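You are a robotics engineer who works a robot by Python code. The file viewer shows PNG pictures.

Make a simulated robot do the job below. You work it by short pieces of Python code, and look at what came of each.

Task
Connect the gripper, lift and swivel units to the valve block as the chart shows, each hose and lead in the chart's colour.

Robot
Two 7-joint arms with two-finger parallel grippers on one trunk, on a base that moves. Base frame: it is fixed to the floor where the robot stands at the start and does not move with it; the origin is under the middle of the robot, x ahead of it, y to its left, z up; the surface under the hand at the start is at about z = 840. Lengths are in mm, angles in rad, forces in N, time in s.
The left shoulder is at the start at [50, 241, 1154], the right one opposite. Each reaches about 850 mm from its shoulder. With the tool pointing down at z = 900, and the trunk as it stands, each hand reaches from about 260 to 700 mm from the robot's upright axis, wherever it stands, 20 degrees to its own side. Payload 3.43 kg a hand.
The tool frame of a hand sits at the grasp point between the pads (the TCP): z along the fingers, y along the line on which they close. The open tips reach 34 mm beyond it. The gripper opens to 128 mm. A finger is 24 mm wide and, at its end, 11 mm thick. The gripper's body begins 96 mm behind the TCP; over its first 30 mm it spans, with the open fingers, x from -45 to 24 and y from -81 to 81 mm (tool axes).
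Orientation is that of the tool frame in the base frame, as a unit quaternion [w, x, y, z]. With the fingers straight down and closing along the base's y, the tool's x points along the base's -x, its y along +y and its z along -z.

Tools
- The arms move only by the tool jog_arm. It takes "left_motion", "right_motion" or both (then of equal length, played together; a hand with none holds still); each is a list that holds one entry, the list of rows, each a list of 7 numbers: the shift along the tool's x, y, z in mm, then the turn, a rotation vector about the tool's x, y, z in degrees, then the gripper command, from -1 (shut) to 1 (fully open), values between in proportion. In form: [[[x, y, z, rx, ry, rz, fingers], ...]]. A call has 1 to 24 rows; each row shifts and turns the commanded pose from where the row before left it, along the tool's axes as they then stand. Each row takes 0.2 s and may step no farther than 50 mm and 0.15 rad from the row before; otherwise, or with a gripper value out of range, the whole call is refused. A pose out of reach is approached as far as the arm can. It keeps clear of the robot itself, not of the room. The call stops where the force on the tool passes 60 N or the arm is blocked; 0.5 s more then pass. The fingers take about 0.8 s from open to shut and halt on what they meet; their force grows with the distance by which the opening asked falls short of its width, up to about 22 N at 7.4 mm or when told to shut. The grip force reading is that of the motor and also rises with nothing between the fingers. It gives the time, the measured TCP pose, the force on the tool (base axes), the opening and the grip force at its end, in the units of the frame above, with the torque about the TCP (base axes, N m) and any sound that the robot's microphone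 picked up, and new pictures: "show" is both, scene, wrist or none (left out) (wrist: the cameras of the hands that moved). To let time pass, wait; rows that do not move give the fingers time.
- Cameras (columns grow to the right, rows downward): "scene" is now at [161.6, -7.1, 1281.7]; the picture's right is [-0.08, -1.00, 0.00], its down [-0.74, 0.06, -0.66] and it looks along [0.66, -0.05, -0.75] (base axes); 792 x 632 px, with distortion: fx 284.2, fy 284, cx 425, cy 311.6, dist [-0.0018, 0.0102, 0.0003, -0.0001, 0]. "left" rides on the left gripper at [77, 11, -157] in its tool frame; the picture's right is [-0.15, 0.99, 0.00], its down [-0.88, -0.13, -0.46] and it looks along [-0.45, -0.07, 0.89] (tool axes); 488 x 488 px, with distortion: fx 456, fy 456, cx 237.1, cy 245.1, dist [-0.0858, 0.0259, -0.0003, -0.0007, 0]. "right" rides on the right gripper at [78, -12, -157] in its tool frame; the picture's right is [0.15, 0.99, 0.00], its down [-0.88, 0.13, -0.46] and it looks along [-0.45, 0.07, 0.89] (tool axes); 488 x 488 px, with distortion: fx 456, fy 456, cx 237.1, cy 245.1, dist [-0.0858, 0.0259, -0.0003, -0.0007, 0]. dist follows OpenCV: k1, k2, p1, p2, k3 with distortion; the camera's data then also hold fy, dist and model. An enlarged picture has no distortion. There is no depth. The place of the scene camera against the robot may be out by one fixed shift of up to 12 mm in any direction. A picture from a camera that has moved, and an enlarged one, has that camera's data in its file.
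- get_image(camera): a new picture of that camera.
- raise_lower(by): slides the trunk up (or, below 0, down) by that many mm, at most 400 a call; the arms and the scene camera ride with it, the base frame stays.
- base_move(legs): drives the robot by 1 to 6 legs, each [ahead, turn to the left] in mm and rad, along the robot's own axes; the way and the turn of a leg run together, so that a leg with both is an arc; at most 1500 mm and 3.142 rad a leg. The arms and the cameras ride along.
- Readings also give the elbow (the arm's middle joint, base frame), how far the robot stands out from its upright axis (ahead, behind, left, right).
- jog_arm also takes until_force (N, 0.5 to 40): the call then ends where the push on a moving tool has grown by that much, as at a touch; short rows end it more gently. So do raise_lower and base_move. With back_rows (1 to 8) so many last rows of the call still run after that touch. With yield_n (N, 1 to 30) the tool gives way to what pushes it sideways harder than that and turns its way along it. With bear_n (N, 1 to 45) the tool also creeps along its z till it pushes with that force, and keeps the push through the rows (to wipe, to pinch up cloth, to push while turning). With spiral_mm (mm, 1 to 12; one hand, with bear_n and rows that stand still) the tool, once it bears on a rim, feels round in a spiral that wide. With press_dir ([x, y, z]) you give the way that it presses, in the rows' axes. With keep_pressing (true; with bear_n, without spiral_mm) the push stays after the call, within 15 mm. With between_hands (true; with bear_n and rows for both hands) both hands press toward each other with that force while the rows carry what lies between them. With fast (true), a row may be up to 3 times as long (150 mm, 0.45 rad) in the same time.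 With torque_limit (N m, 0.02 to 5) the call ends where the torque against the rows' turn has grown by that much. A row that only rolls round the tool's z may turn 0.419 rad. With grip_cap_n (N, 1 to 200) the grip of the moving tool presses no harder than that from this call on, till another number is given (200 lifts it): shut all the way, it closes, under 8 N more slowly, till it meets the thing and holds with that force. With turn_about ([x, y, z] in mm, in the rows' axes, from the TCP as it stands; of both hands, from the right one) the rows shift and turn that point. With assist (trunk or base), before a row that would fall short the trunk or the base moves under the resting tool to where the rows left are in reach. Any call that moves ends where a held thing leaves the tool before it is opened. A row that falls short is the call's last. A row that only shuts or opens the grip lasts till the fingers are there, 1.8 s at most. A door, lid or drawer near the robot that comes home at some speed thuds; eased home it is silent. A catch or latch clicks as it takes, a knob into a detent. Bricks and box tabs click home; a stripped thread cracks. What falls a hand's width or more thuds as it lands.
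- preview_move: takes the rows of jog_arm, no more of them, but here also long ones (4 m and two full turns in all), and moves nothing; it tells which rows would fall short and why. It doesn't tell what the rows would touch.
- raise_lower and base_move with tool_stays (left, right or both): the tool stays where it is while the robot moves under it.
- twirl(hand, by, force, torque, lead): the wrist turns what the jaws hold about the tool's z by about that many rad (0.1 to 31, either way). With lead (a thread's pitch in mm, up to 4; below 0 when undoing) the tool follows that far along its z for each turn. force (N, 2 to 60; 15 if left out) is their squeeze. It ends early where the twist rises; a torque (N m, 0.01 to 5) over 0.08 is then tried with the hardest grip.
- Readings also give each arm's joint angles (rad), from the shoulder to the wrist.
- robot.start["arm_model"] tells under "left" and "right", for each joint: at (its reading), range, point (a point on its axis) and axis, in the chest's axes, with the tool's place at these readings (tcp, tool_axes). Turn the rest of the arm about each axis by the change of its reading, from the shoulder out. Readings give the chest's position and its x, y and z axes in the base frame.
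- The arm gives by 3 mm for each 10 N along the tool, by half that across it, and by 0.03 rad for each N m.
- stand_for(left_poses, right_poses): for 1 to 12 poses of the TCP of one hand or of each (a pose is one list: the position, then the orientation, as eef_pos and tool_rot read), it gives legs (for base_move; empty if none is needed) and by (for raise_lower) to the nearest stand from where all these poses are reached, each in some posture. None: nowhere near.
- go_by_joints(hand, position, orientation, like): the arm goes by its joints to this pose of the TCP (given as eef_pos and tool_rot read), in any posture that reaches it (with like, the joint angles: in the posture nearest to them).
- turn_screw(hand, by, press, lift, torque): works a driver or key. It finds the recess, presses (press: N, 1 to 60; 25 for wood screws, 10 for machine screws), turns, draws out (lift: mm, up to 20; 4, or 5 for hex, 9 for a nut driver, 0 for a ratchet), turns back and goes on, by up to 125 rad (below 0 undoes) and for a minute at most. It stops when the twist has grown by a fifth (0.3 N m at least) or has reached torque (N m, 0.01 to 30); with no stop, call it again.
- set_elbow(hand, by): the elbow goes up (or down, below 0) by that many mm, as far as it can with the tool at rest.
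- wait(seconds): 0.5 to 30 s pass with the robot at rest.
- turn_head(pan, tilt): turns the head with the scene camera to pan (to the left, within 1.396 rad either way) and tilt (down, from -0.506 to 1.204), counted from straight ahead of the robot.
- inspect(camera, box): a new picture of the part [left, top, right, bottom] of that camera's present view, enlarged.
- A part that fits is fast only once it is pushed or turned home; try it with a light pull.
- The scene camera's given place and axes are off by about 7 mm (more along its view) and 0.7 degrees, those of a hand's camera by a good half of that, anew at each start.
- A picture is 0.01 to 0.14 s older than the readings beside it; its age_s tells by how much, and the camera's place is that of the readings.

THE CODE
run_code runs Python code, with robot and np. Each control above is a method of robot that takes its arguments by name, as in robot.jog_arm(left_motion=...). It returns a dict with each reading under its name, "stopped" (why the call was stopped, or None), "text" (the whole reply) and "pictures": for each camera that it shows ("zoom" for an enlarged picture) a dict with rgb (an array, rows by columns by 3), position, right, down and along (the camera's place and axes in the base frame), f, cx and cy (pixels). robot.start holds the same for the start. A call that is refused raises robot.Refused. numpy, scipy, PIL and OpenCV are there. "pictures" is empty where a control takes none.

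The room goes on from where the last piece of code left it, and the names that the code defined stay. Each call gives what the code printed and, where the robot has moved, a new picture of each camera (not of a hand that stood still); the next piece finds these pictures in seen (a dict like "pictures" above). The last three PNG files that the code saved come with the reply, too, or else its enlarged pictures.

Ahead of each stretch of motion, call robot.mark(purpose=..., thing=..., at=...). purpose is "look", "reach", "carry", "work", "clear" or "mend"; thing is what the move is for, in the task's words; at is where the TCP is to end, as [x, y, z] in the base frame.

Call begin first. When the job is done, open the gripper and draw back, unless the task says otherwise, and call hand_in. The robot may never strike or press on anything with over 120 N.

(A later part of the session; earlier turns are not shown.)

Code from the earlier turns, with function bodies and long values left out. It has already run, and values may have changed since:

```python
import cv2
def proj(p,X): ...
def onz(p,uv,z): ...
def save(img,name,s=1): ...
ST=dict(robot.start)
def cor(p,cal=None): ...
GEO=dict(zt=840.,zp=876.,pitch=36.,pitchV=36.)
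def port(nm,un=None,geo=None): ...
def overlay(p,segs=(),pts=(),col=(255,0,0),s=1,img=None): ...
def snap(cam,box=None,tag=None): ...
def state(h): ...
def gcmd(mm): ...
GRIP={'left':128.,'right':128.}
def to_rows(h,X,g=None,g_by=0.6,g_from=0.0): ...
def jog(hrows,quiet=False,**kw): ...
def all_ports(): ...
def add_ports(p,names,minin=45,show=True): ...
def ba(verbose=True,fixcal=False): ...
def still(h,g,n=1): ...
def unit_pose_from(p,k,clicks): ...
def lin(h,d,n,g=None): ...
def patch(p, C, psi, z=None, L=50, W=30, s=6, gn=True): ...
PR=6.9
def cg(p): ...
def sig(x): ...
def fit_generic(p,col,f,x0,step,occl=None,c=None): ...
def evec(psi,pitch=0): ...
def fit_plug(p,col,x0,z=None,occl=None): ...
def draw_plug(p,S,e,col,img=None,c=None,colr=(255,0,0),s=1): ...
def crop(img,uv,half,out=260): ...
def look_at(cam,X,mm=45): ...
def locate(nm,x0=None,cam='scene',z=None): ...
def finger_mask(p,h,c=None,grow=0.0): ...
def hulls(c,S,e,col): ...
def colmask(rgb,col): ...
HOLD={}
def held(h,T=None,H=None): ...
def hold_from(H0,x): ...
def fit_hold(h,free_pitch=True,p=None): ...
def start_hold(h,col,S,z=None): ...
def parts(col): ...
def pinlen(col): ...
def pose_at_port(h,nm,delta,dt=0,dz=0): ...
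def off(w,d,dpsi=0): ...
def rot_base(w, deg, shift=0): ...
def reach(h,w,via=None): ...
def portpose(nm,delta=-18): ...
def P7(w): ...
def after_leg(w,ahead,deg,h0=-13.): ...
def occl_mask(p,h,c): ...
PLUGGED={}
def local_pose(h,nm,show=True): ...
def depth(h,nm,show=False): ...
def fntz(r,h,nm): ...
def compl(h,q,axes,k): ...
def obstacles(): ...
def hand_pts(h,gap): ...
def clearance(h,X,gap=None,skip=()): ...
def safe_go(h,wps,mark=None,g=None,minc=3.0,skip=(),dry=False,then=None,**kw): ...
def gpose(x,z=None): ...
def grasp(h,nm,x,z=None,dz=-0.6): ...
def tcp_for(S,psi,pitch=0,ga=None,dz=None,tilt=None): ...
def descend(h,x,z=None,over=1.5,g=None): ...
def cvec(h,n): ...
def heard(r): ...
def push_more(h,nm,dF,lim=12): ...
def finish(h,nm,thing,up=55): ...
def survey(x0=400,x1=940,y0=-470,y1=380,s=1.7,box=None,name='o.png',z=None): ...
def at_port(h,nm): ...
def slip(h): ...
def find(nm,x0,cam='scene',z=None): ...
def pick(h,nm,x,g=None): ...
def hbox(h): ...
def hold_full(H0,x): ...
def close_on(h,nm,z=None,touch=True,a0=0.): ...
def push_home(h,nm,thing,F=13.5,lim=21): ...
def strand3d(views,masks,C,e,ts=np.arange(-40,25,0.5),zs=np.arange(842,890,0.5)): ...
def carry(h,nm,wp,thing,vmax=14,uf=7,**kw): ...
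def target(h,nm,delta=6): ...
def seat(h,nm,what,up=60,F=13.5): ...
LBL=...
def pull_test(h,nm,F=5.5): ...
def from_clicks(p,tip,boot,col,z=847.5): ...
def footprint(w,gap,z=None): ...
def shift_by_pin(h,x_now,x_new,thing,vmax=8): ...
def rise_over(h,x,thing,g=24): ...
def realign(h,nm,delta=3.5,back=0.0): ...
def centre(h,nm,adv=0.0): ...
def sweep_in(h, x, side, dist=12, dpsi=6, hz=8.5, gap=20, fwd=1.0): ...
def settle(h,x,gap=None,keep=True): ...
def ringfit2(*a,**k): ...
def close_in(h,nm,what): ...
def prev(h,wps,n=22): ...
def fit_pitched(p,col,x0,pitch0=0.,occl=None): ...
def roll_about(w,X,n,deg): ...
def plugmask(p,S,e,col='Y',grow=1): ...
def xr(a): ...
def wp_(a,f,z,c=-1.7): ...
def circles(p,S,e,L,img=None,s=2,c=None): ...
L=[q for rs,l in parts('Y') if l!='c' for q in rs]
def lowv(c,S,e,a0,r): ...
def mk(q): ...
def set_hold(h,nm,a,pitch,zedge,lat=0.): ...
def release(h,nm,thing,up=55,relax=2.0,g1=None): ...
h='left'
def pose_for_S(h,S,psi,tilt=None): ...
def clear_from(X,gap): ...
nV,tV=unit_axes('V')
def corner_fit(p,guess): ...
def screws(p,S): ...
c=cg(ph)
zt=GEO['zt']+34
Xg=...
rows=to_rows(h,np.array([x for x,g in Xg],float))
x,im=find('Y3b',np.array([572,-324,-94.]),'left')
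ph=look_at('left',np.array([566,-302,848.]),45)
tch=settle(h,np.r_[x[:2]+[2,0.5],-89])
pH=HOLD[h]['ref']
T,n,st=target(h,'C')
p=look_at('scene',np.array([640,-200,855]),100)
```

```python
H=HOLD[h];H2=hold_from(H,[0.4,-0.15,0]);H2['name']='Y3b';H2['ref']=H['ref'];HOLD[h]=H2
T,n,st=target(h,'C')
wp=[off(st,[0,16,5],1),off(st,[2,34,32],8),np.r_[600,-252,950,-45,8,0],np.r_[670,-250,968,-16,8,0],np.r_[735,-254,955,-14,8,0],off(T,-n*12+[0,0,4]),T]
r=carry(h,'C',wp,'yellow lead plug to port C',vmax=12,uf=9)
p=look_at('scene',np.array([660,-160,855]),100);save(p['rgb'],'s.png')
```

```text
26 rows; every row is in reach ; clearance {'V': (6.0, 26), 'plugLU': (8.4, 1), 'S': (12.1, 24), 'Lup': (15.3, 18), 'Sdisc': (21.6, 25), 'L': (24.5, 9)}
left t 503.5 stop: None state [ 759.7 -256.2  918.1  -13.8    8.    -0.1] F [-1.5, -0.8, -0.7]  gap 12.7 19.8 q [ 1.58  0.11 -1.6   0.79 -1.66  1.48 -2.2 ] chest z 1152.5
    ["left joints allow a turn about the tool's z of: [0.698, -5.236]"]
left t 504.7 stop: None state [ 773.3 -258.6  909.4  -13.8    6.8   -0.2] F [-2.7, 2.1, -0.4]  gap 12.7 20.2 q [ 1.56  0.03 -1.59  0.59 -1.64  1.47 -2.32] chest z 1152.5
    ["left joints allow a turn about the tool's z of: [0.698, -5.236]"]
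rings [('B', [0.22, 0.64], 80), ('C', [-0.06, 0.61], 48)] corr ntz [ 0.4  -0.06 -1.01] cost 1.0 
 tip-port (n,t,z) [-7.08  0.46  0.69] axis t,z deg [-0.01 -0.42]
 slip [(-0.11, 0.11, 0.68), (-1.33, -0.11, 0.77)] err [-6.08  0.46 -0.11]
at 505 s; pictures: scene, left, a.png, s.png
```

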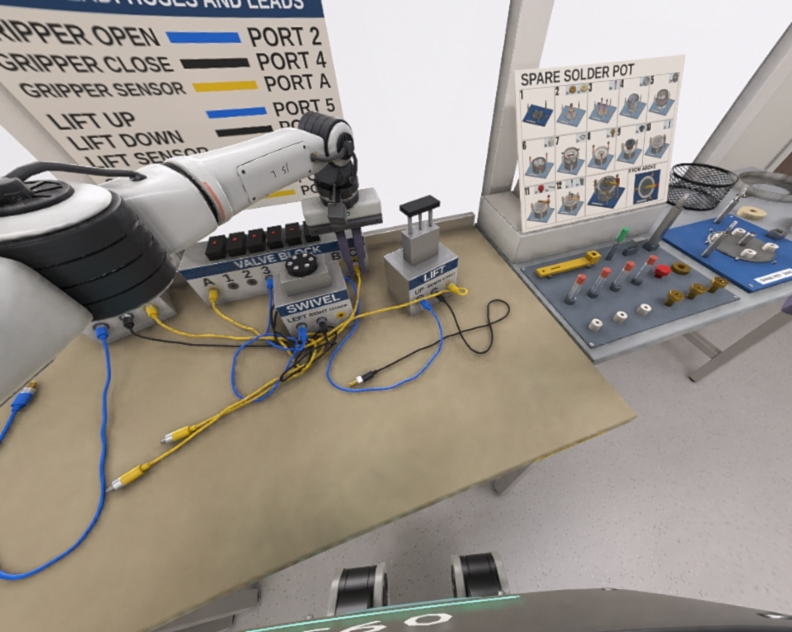

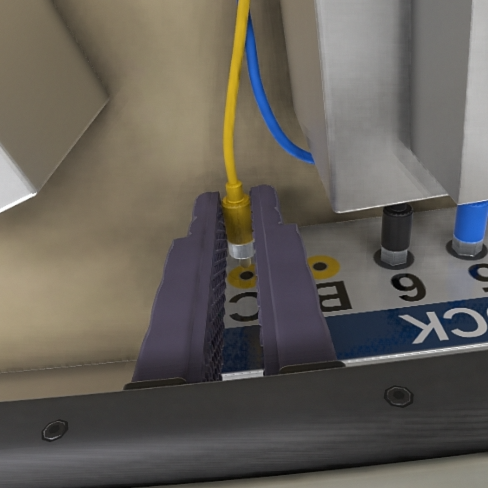

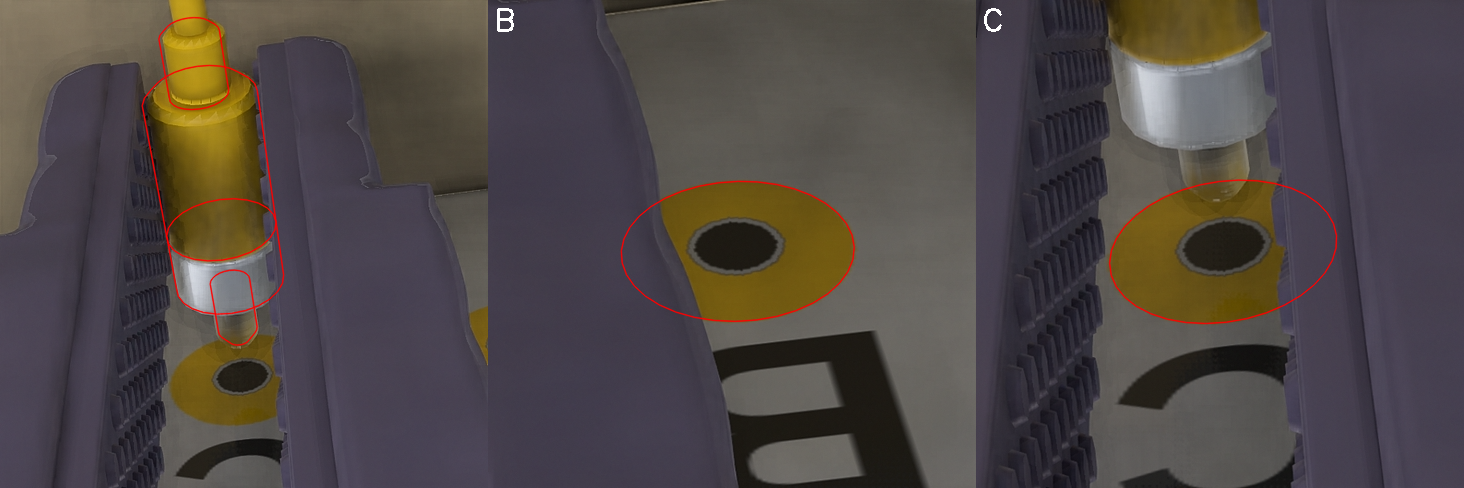

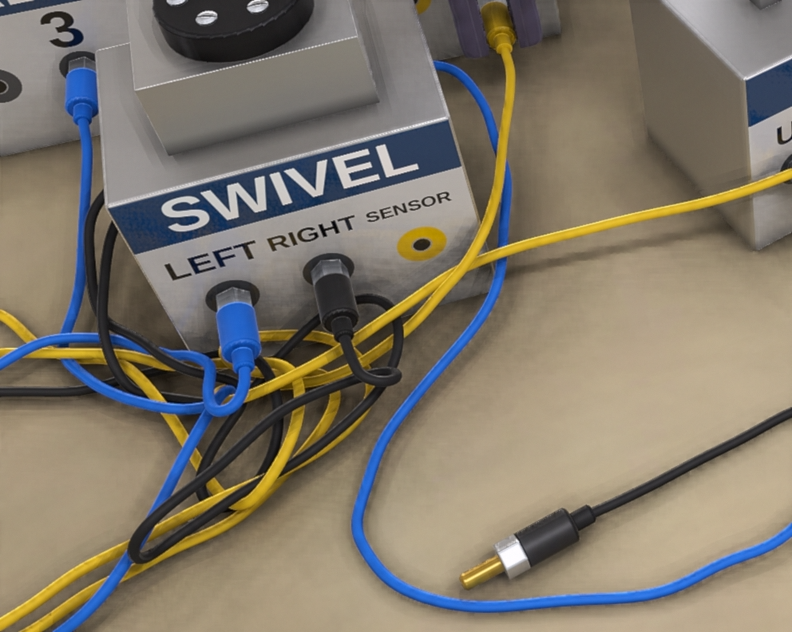

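```python
close_in(h,'C','yellow lead plug');print(fntz(ST,h,'C') if False else ST['left_force'])
r=push_home(h,'C','yellow lead plug into '+LBL['C'],F=17,lim=22);save(HOLD[h]['img'],'z.png');print(HOLD[h]['snap'])
p=look_at('scene',np.array([660,-160,855]),100);save(p['rgb'],'s.png')
```

```text
left t 505.2 stop: None state [ 776.3 -260.9  908.9  -13.8    6.7   -0.1] F [-2.9, 1.2, -0.6]  gap 12.7 20.0 q [ 1.56 -0.   -1.59  0.53 -1.64  1.46 -2.35] chest z 1152.5
    ["left joints allow a turn about the tool's z of: [0.524, -5.236]"]
rings [('B', [0.14, 0.55], 90), ('C', [-0.13, 0.51], 54)] corr ntz [ 0.48  0.02 -1.07] cost 1.0 
 tip-port (n,t,z) [-3.59 -0.9   0.08] axis t,z deg [-0.01 -0.52]
 slip [(-0.11, 0.0, 0.66), (-1.11, -0.11, 0.76)] err [-2.59 -0.9  -0.72]
left t 505.7 stop: None state [ 776.8 -260.5  909.8  -13.8    6.8   -0.1] F [-3.1, 2.2, -0.5]  gap 12.7 20.6 q [ 1.56 -0.   -1.59  0.52 -1.64  1.47 -2.36] chest z 1152.5
    ["left joints allow a turn about the tool's z of: [0.524, -5.236]"]
rings [('B', [0.07, 0.67], 87), ('C', [-0.47, 0.74], 42)] corr ntz [ 0.74  0.15 -1.58] cost 2.7 
 tip-port (n,t,z) [-2.9  -0.25  0.52] axis t,z deg [-0.03 -0.45]
 slip [(-0.11, 0.0, 0.67), (-1.33, -0.22, 0.78)] err [-1.9  -0.25 -0.28]
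[-3.1, 2.2, -0.5]
left t 507.3 stop: None state [ 785.8 -261.5  910.6  -14.1    5.5   -0.2] F [-15.0, 3.4, 0.3]  gap 12.7 19.8 q [ 1.55 -0.18 -1.57  0.15 -1.62  1.47 -2.57] chest z 1154.9
    ['left hand out of reach, approached as far as the arm can: row 6 (row 6: the arm is stretched; short by 3.0 mm and 0.0 rad)', "left joints allow a turn about the tool's z of: [0.524, -5.585]"]
 F ntz [-15.4  -0.3   0.3] tip [ 3.49 -0.03  1.36] slip [(-0.11, 0.0, 0.63), (-1.33, -0.33, 0.69)]
False
at 507 s; pictures: scene, left, a.png, z.png, s.png
```

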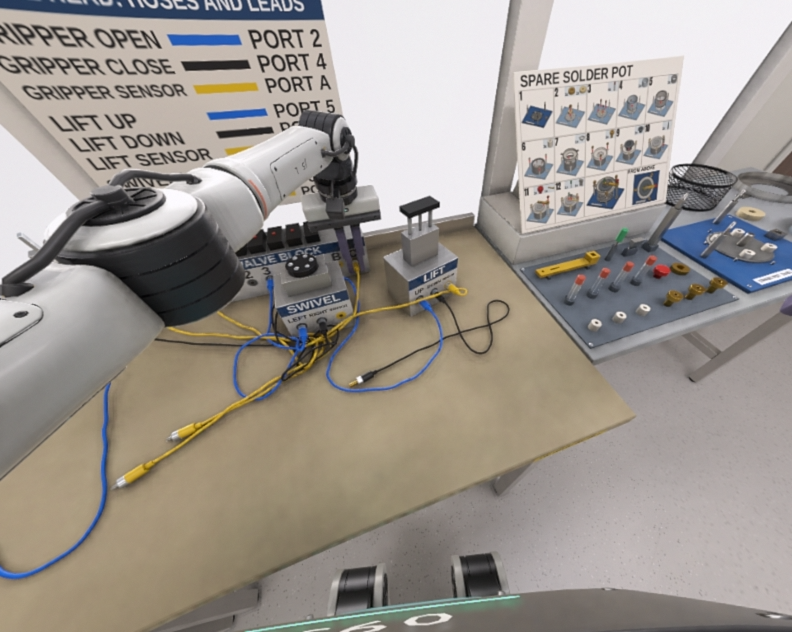

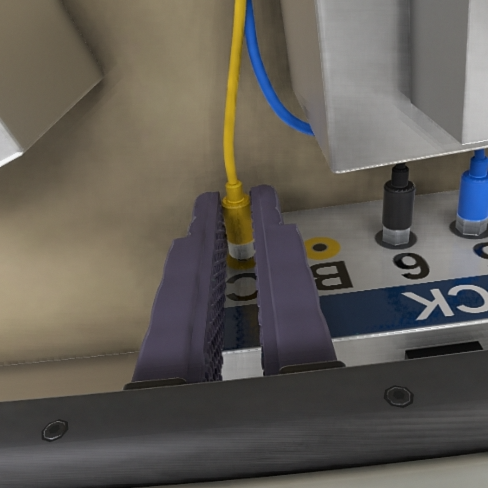

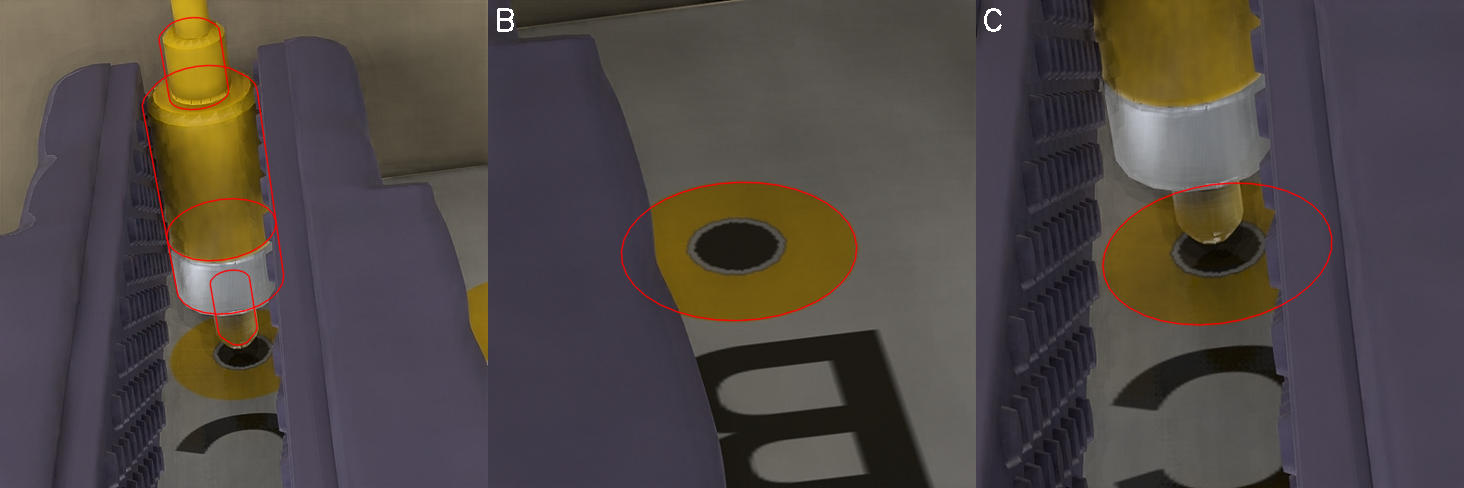

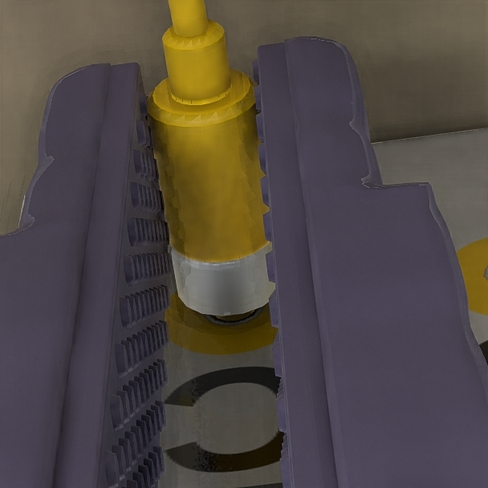

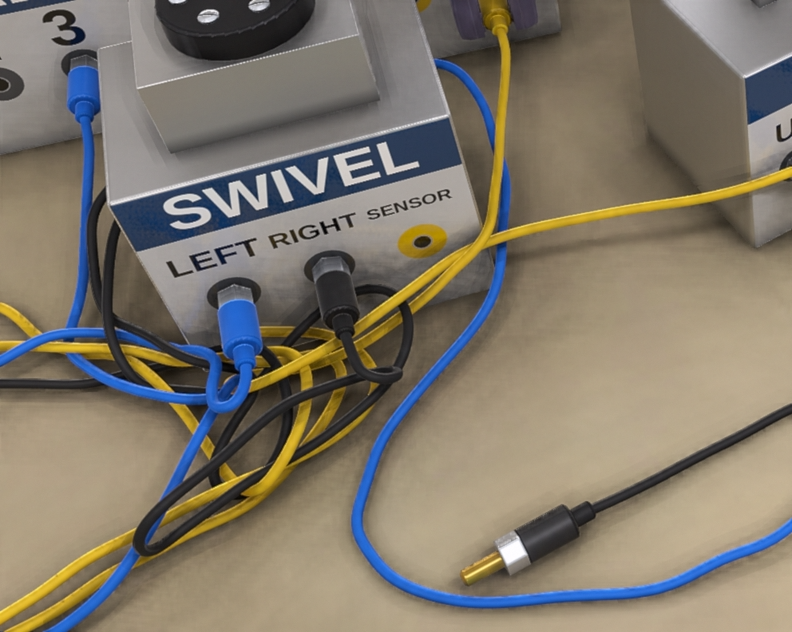

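```python
H=HOLD[h];XC,nC=port('C');st=state(h)
for d in(-6,-8,-10):
    w=roll_about(st,XC,nC,d);print(d,clear_from([w,off(w,nC*6)],13))
    rows=[[0,0,0]+[float(v) for v in H['e']*d/4]+[-1]]*4+[[float(v) for v in H['e']*4]+[0,0,0,-1]]*4
    print(robot.preview_move(left_motion=[rows],turn_about=[float(v) for v in H['S']])['text'])
```

```text
-6 {'S': (25.2, 0), 'Sdisc': (29.7, 0), 'V': (3.6, 1)}
every row is in reach
-8 {'S': (24.9, 0), 'Sdisc': (29.1, 0), 'V': (3.6, 1)}
every row is in reach
-10 {'S': (24.9, 0), 'Sdisc': (28.7, 0), 'V': (3.6, 1)}
every row is in reach
at 507 s; pictures: scene
```

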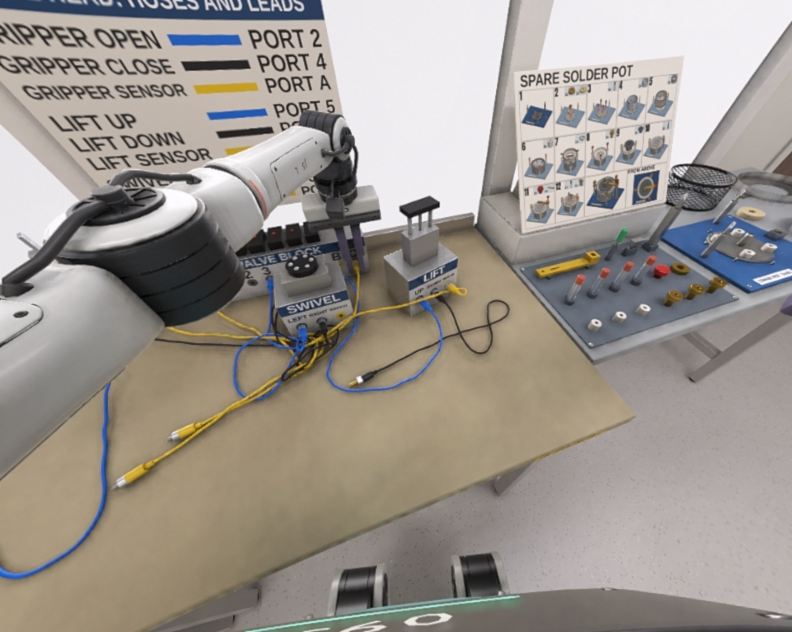

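```python
robot.mark(purpose='work',thing='yellow lead plug into port C',at=[float(v) for v in state(h)[:3]+nC*5])
rows=[[0,0,0]+[float(v) for v in H['e']*-8/4]+[gcmd(0)] for _ in range(4)]+still(h,0,2)
r=jog({h:rows},turn_about=[float(v) for v in H['S']],show='none');H['snap']|=bool(heard(r));print(fntz(r,h,'C'),depth(h,'C').round(2),H['snap'])
if not H['snap']:
    r=jog({h:lin(h,nC*8,4)+still(h,0,2)},until_force=9,show='none');H['snap']|=bool(heard(r))
H['F']=fntz(r,h,'C');H['depth']=depth(h,'C');p,s=slip(h);print(H['F'],H['depth'].round(2),H['snap'],s);save(p['rgb'],'z.png')
```

```text
left t 508.6 stop: None state [ 787.5 -258.5  908.5  -13.9    5.7   -8.1] F [-12.4, 2.5, -1.3] [-12.62, 2.73, -0.62] gap 12.7 19.8 q [ 1.54  0.1  -1.53  0.59 -1.59  1.4  -2.39] chest z 1153.1
    ["left joints allow a turn about the tool's z of: [0.524, -5.411]"]
[-12.9  -0.4  -0.6] [5.94 0.02 0.69] False
left t 510.2 stop: stopped in row 5 (left hand): the force on the tool changed by as much as was asked; the commanded pose now lies on the row's line, as far along as the tool got state [ 789.9 -259.1  909.   -13.9    5.1   -8. ] F [-4.3, 4.5, 1.9]  gap 12.7 20.3 q [ 1.54  0.06 -1.52  0.52 -1.58  1.41 -2.43] chest z 1153.7
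    ["left joints allow a turn about the tool's z of: [0.524, -5.411]", 'heard: snap', "stopped in row 5 (left hand): the force on the tool changed by as much as was asked; the commanded pose now lies on the row's line, as far along as the tool got"]
[-5.3  3.3  1.9] [ 7.94 -0.02  0.75] True [(-0.11, 0.0, 0.82), (-1.33, -0.67, 0.6)]
at 510 s; pictures: scene, left, z.png
```

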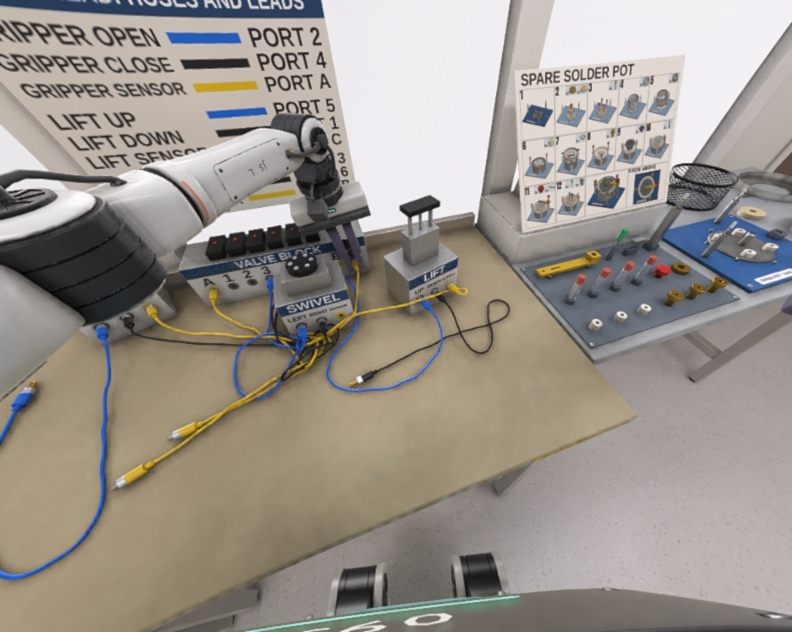

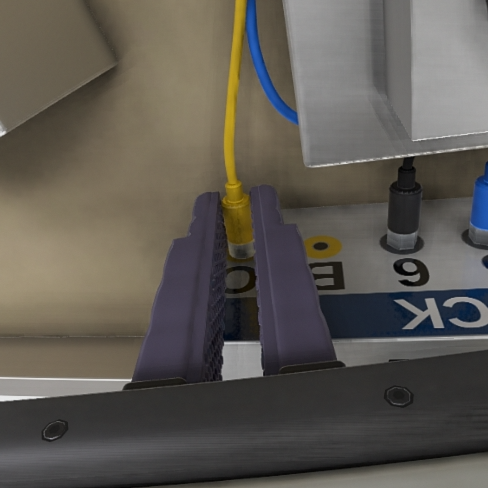

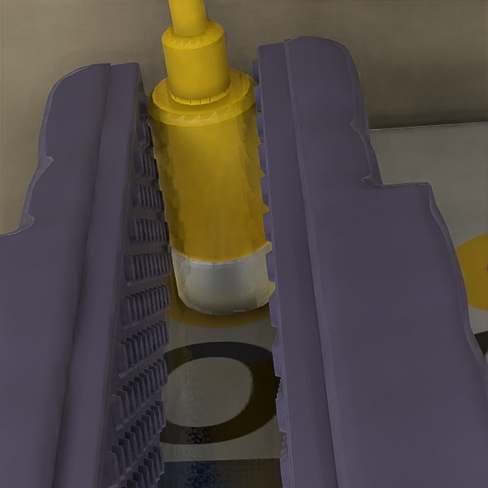

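```python
r=jog({h:lin(h,-nC*3.2-tV*0.5,3)+still(h,0,2)},show='none');H['Fp']=fntz(r,h,'C');dd=depth(h,'C');print(H['Fp'],dd.round(2),slip(h)[1])
if dd[0]>H['depth'][0]-1.0 and H['Fp'][0]>0.5:
    release(h,'C','yellow lead plug in port C',up=115,relax=1.0,g1=25)
    print(PLUGGED);survey()
    p=look_at('scene',port('C')[0],45);save(p['rgb'],'z.png')
```

```text
left t 511.2 stop: None state [ 789.1 -259.6  908.4  -13.9    5.5   -8. ] F [2.4, 1.2, 2.7] [1.77, 0.61, 1.96] gap 12.7 19.8 q [ 1.54  0.08 -1.52  0.56 -1.58  1.4  -2.41] chest z 1153.7
    ["left joints allow a turn about the tool's z of: [0.524, -5.411]"]
[1.6 1.  2. ] [ 7.91 -0.11  0.66] [(-0.11, 0.0, 0.84), (-1.33, -0.67, 0.59)]
left t 513.3 stop: None state [ 783.7 -241.5 1021.   -13.8    5.    -7.8] F [-0.2, -0.5, -0.1]  gap 24.6 0.1 q [ 1.72  0.13 -1.48  0.63 -1.53  1.59 -2.38] chest z 1151.9
    ["left joints allow a turn about the tool's z of: [0.524, -5.411]"]
{'LD': 'K', 'A': 'Y', 'SL': 'B', 'GS': 'Y', '3': 'B', 'GC': 'K', 'GO': 'B', '4': 'K', '6': 'K', 'SR': 'K', '5': 'B', 'LU': 'B', 'LS': 'Y', 'C': 'Y'}
at 513 s; pictures: scene, left, o.png, z.png
```

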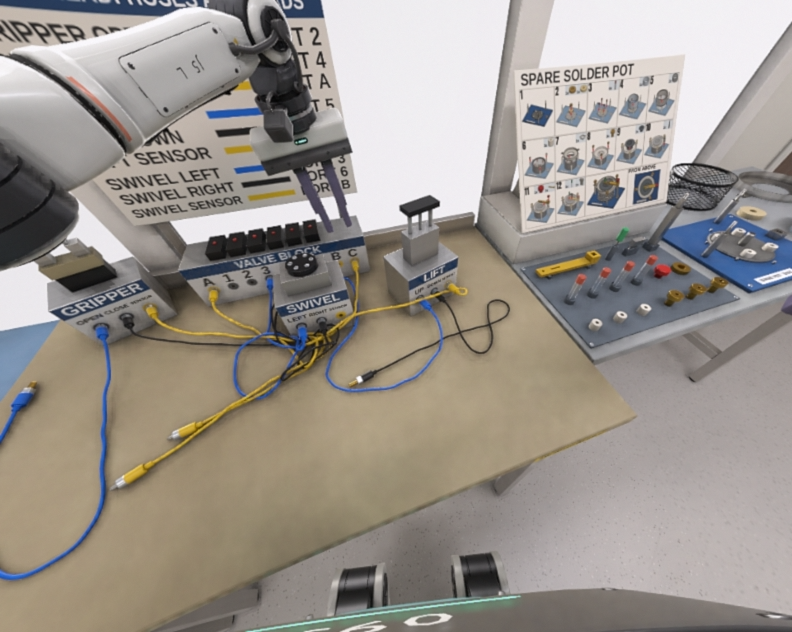

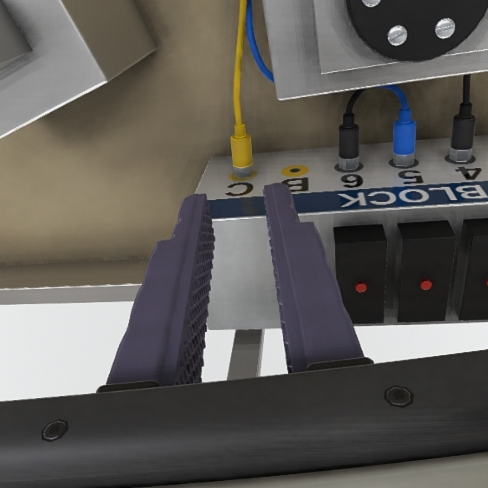

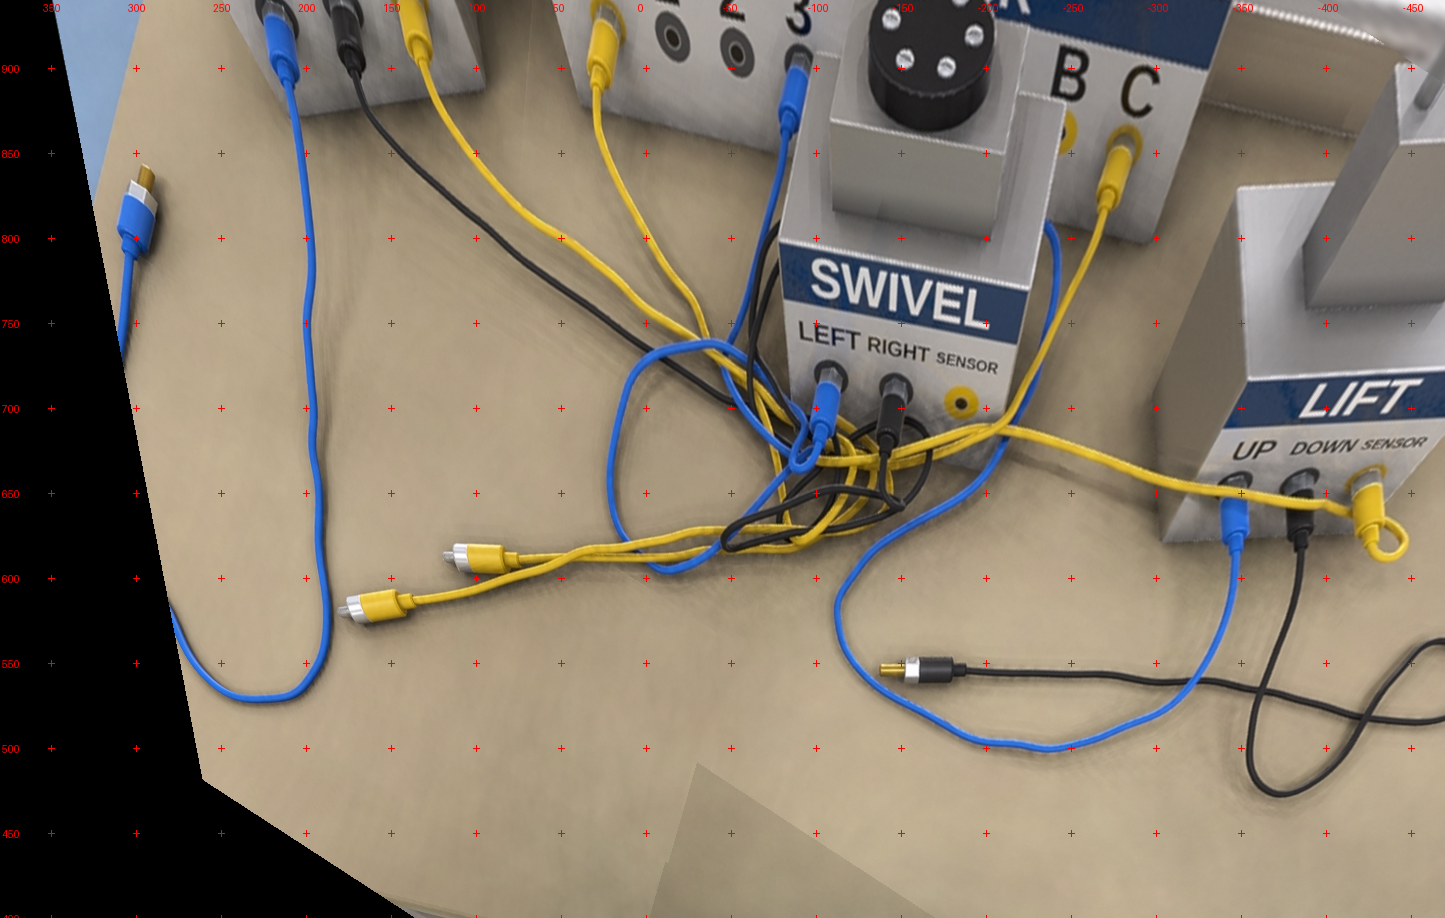

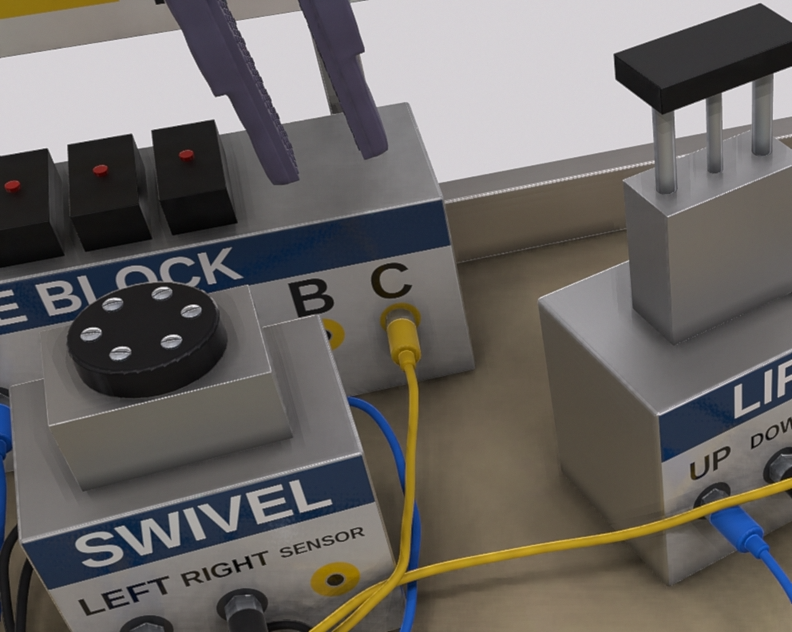

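```python
p=snap('scene');c=cg(p);uv=proj(c,np.array([635,-80,850.]))
p=snap('scene',[uv[0]-66,uv[1]-55,uv[0]+66,uv[1]+50]);pk=p
g=(255*(p['rgb']/255.)**0.7).astype(np.uint8);save(cv2.resize(g,None,fx=1.8,fy=1.8,interpolation=cv2.INTER_CUBIC),'z2.png')
p=look_at('scene',np.array([605,70,848]),80);save(p['rgb'],'z.png')
xa,ia=find('Y2a',np.array([612,112,90.]));xb,ib=find('Y2b',np.array([582,173,98.]))
```

```text
Y2a scene [610.4 106.6  80.2] -722
Y2b scene [578.5 169.6 100.2] -1048
at 513 s; pictures: z2.png, z.png
```

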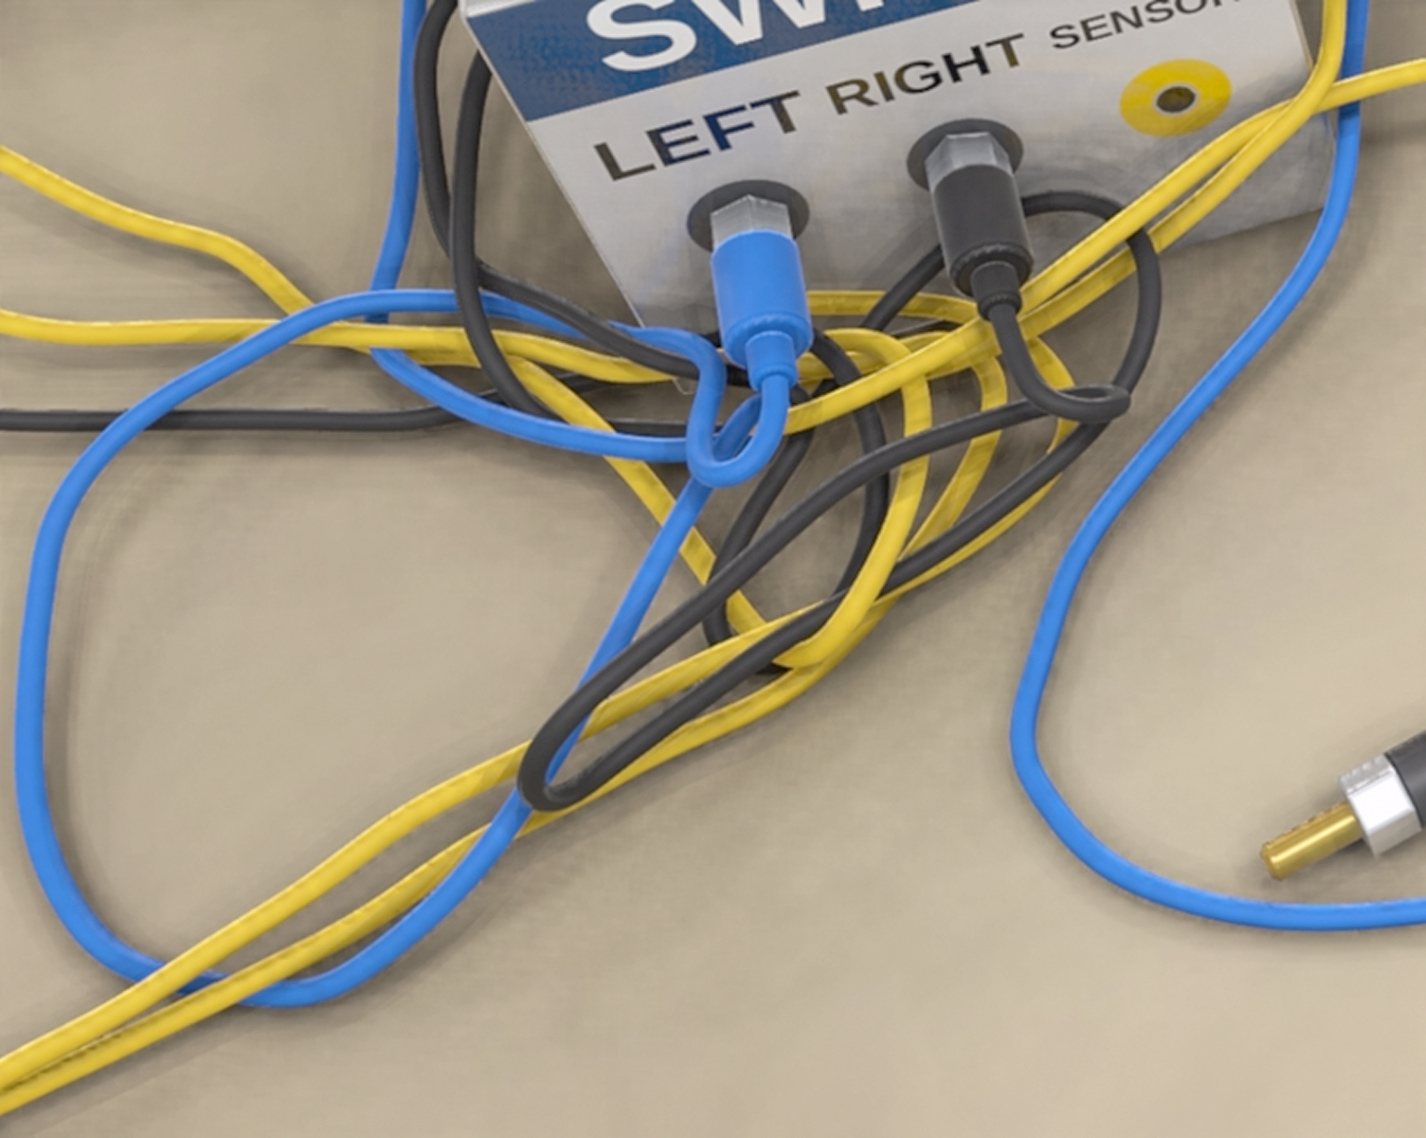

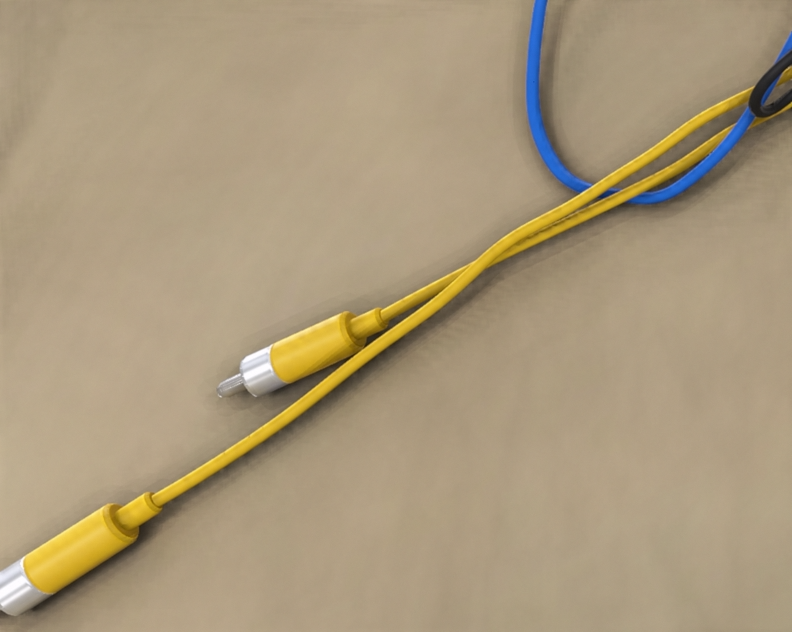

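```python
G=gpose(xb);st=state(h);W=off(G,[0,0,28])
r=safe_go(h,[off(st,[-30,20,25],5),np.r_[690,-60,1060,40,8,0],off(W,[15,-20,60],-8),W],('reach','yellow lead plug for port B',G),g=25)
x,im=find('Y2b',xb,'left')
pB=look_at('left',np.r_[x[:2],848]-evec(x[2])*14,19)
save(circles(pB,np.r_[x[:2],GEO['zt']+PR],evec(x[2]),L),'z.png')
```

```text
17 rows; every row is in reach ; clearance {'Sdisc': (17.7, 2)}
left t 517.2 stop: None state [582.2 149.4 900.8 100.1   7.6  -0.2] F [-0.5, 0.4, 0.1]  gap 24.6 0.1 q [ 1.65  1.49 -1.73  2.34 -1.63  1.64 -0.05] chest z 1154.5
    ["left joints allow a turn about the tool's z of: [2.793, -2.967]"]
Y2b left [581.3 169.9  99.4] -330
at 517 s; pictures: scene, left, z.png
```

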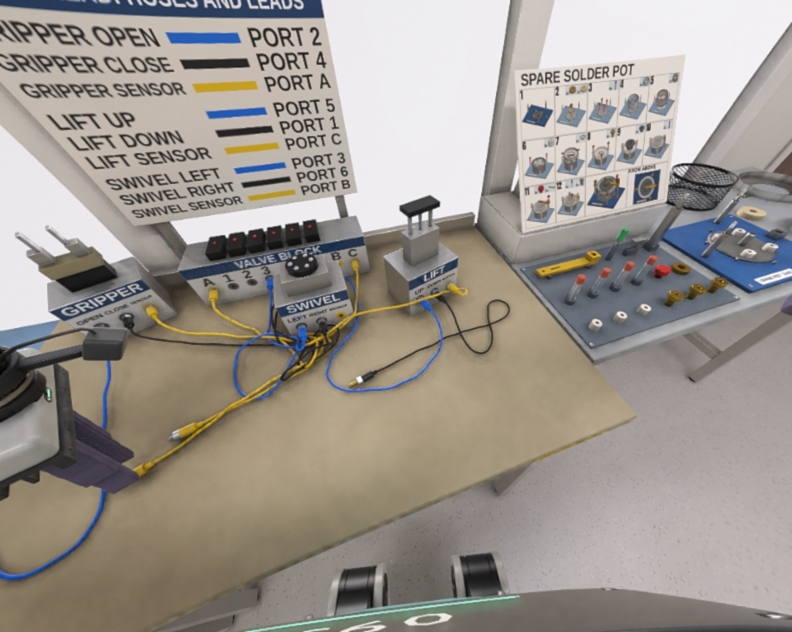

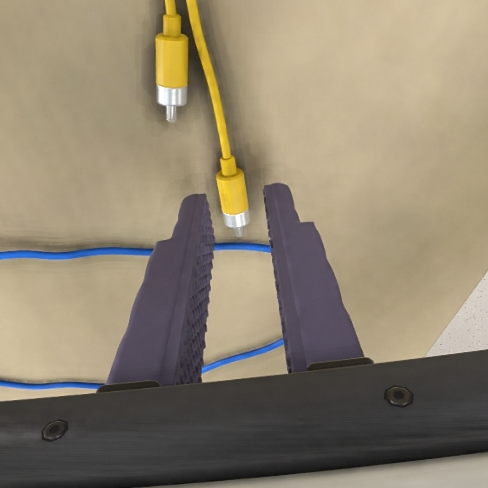

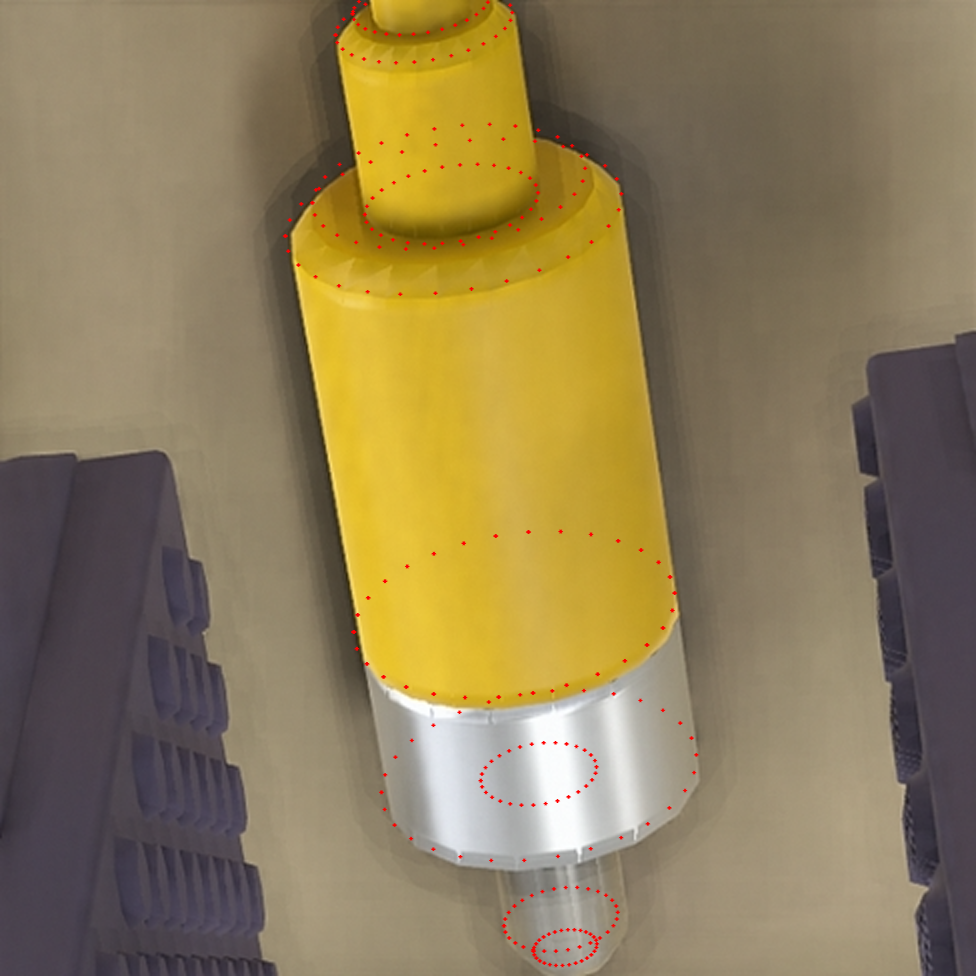

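```python
im=pick(h,'Y2b',x)
T,n,st=target(h,'B');print(T.round(1))
wp=[off(st,[3,-8,38],-2),np.r_[610,75,975,80,8,0],np.r_[645,-30,1012,35,8,0],np.r_[640,-150,1005,-5,8,0],np.r_[645,-235,968,-14,8,0],np.r_[705,-252,964,-14,8,0]]
r=safe_go(h,wp,('carry','yellow lead plug to port B',T),vmax=16,until_force=9)
print(slip(h)[1])
p=look_at('scene',np.array([650,-110,860]),110);save(p['rgb'],'s.png')
```

```text
left t 518.8 stop: None state [585.4 148.  876.1  99.2   8.3   0.1] F [-0.1, 0.6, -0.7] [0.12, -0.29, -0.19] gap 24.6 0.0 q [ 1.59  1.46 -1.77  2.31 -1.7   1.58 -0.06] chest z 1154.5
    ["left joints allow a turn about the tool's z of: [2.793, -2.967]"]
 off [ 0.6 -0.7  1.7 -0.2  0.3  0.1]
left t 519.5 stop: None state [585.4 147.9 875.9  99.2   8.2   0.1] F [0.0, 0.3, 2.2] [0.08, 0.23, 2.34] gap 24.6 0.1 q [ 1.59  1.46 -1.77  2.31 -1.7   1.58 -0.06] chest z 1154.5
    ["left joints allow a turn about the tool's z of: [2.793, -2.967]"]
left t 520.3 stop: None state [585.4 147.5 875.   99.3   8.1   0. ] F [-0.1, 0.8, 2.9] [0.11, -0.11, 3.0] gap 12.8 22.3 q [ 1.59  1.46 -1.77  2.31 -1.7   1.58 -0.06] chest z 1154.5
    ["left joints allow a turn about the tool's z of: [2.793, -2.967]"]
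hold S [-18.9   0.2  31.4] x [1.54 0.22 0.  ]
[ 781.3 -224.5  909.5  -13.8    8.1    0. ]
33 rows; every row is in reach ; clearance {'S': (3.6, 29), 'Sup': (13.7, 26), 'Lup': (18.0, 33), 'Sdisc': (19.1, 25), 'L': (25.4, 33)}
left t 535.5 stop: None state [ 640.3 -155.8  997.6   -3.7    7.8    0.2] F [-0.2, 0.2, -0.1]  gap 12.8 21.9 q [ 1.75  0.51 -1.56  1.69 -1.54  1.66 -1.54] chest z 1156.5
    ["left joints allow a turn about the tool's z of: [1.396, -4.538]"]
left t 541.4 stop: None state [ 705.8 -252.   963.2  -14.2    8.2   -0.1] F [0.1, 0.4, 0.4]  gap 12.8 22.0 q [ 1.66  0.2  -1.59  1.11 -1.62  1.55 -1.99] chest z 1156.5
    ["left joints allow a turn about the tool's z of: [0.873, -4.887]"]
[(-0.33, 0.56, 0.69), (-1.33, 0.11, 0.54)]
at 541 s; pictures: scene, left, s.png
```

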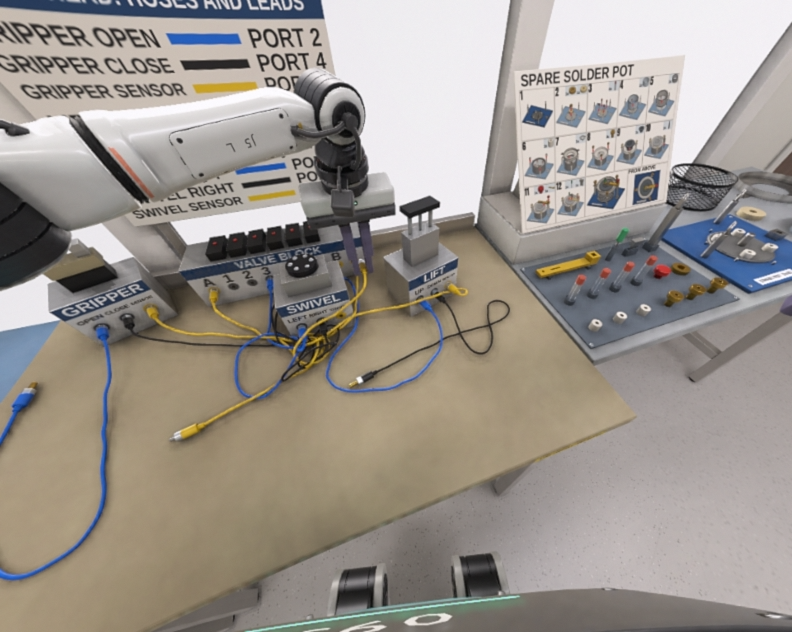

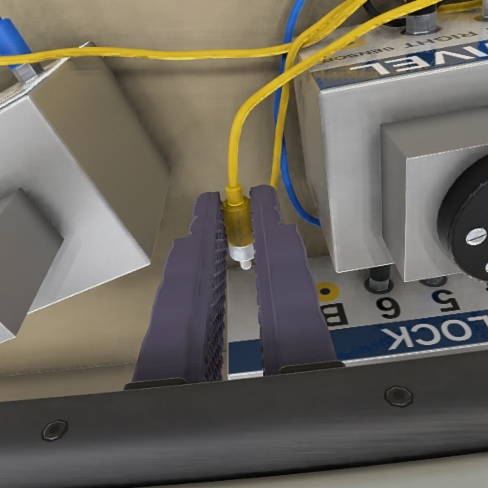

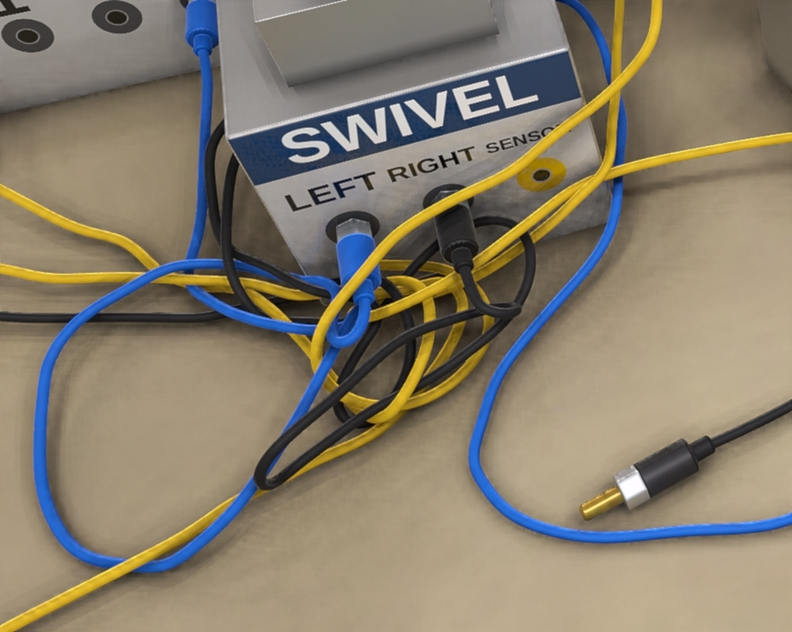

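```python
T,n,st=target(h,'B');t=np.array([-n[1],n[0],0])
wp=[np.r_[750,-258,964,-14,8,0],off(T,-n*1.5-t*24+[0,0,50]),off(T,-t*3+[0,0,40])]
r=safe_go(h,wp,('carry','yellow lead plug to port B',T),vmax=7,until_force=8,then=off(T,n*19))
print(slip(h)[1])
p=look_at('scene',np.array([670,-150,870]),90);save(p['rgb'],'s.png')
```

```text
15 rows; every row is in reach ; clearance {'V': (6.0, 15), 'S': (12.4, 11), 'Lup': (17.4, 3), 'L': (25.4, 1), 'Sup': (29.3, 15), 'plugC': (29.7, 15)}
left t 545.6 stop: None state [ 778.3 -228.7  948.9  -13.9    7.8   -0.2] F [-5.3, 1.1, 0.3]  gap 12.8 21.9 q [ 1.63  0.18 -1.6   0.82 -1.62  1.51 -2.25] chest z 1156.5
    ["left joints allow a turn about the tool's z of: [0.698, -5.236]"]
[(-0.33, 0.44, 0.66), (-0.89, 0.0, 0.76)]
at 546 s; pictures: scene, left, s.png
```

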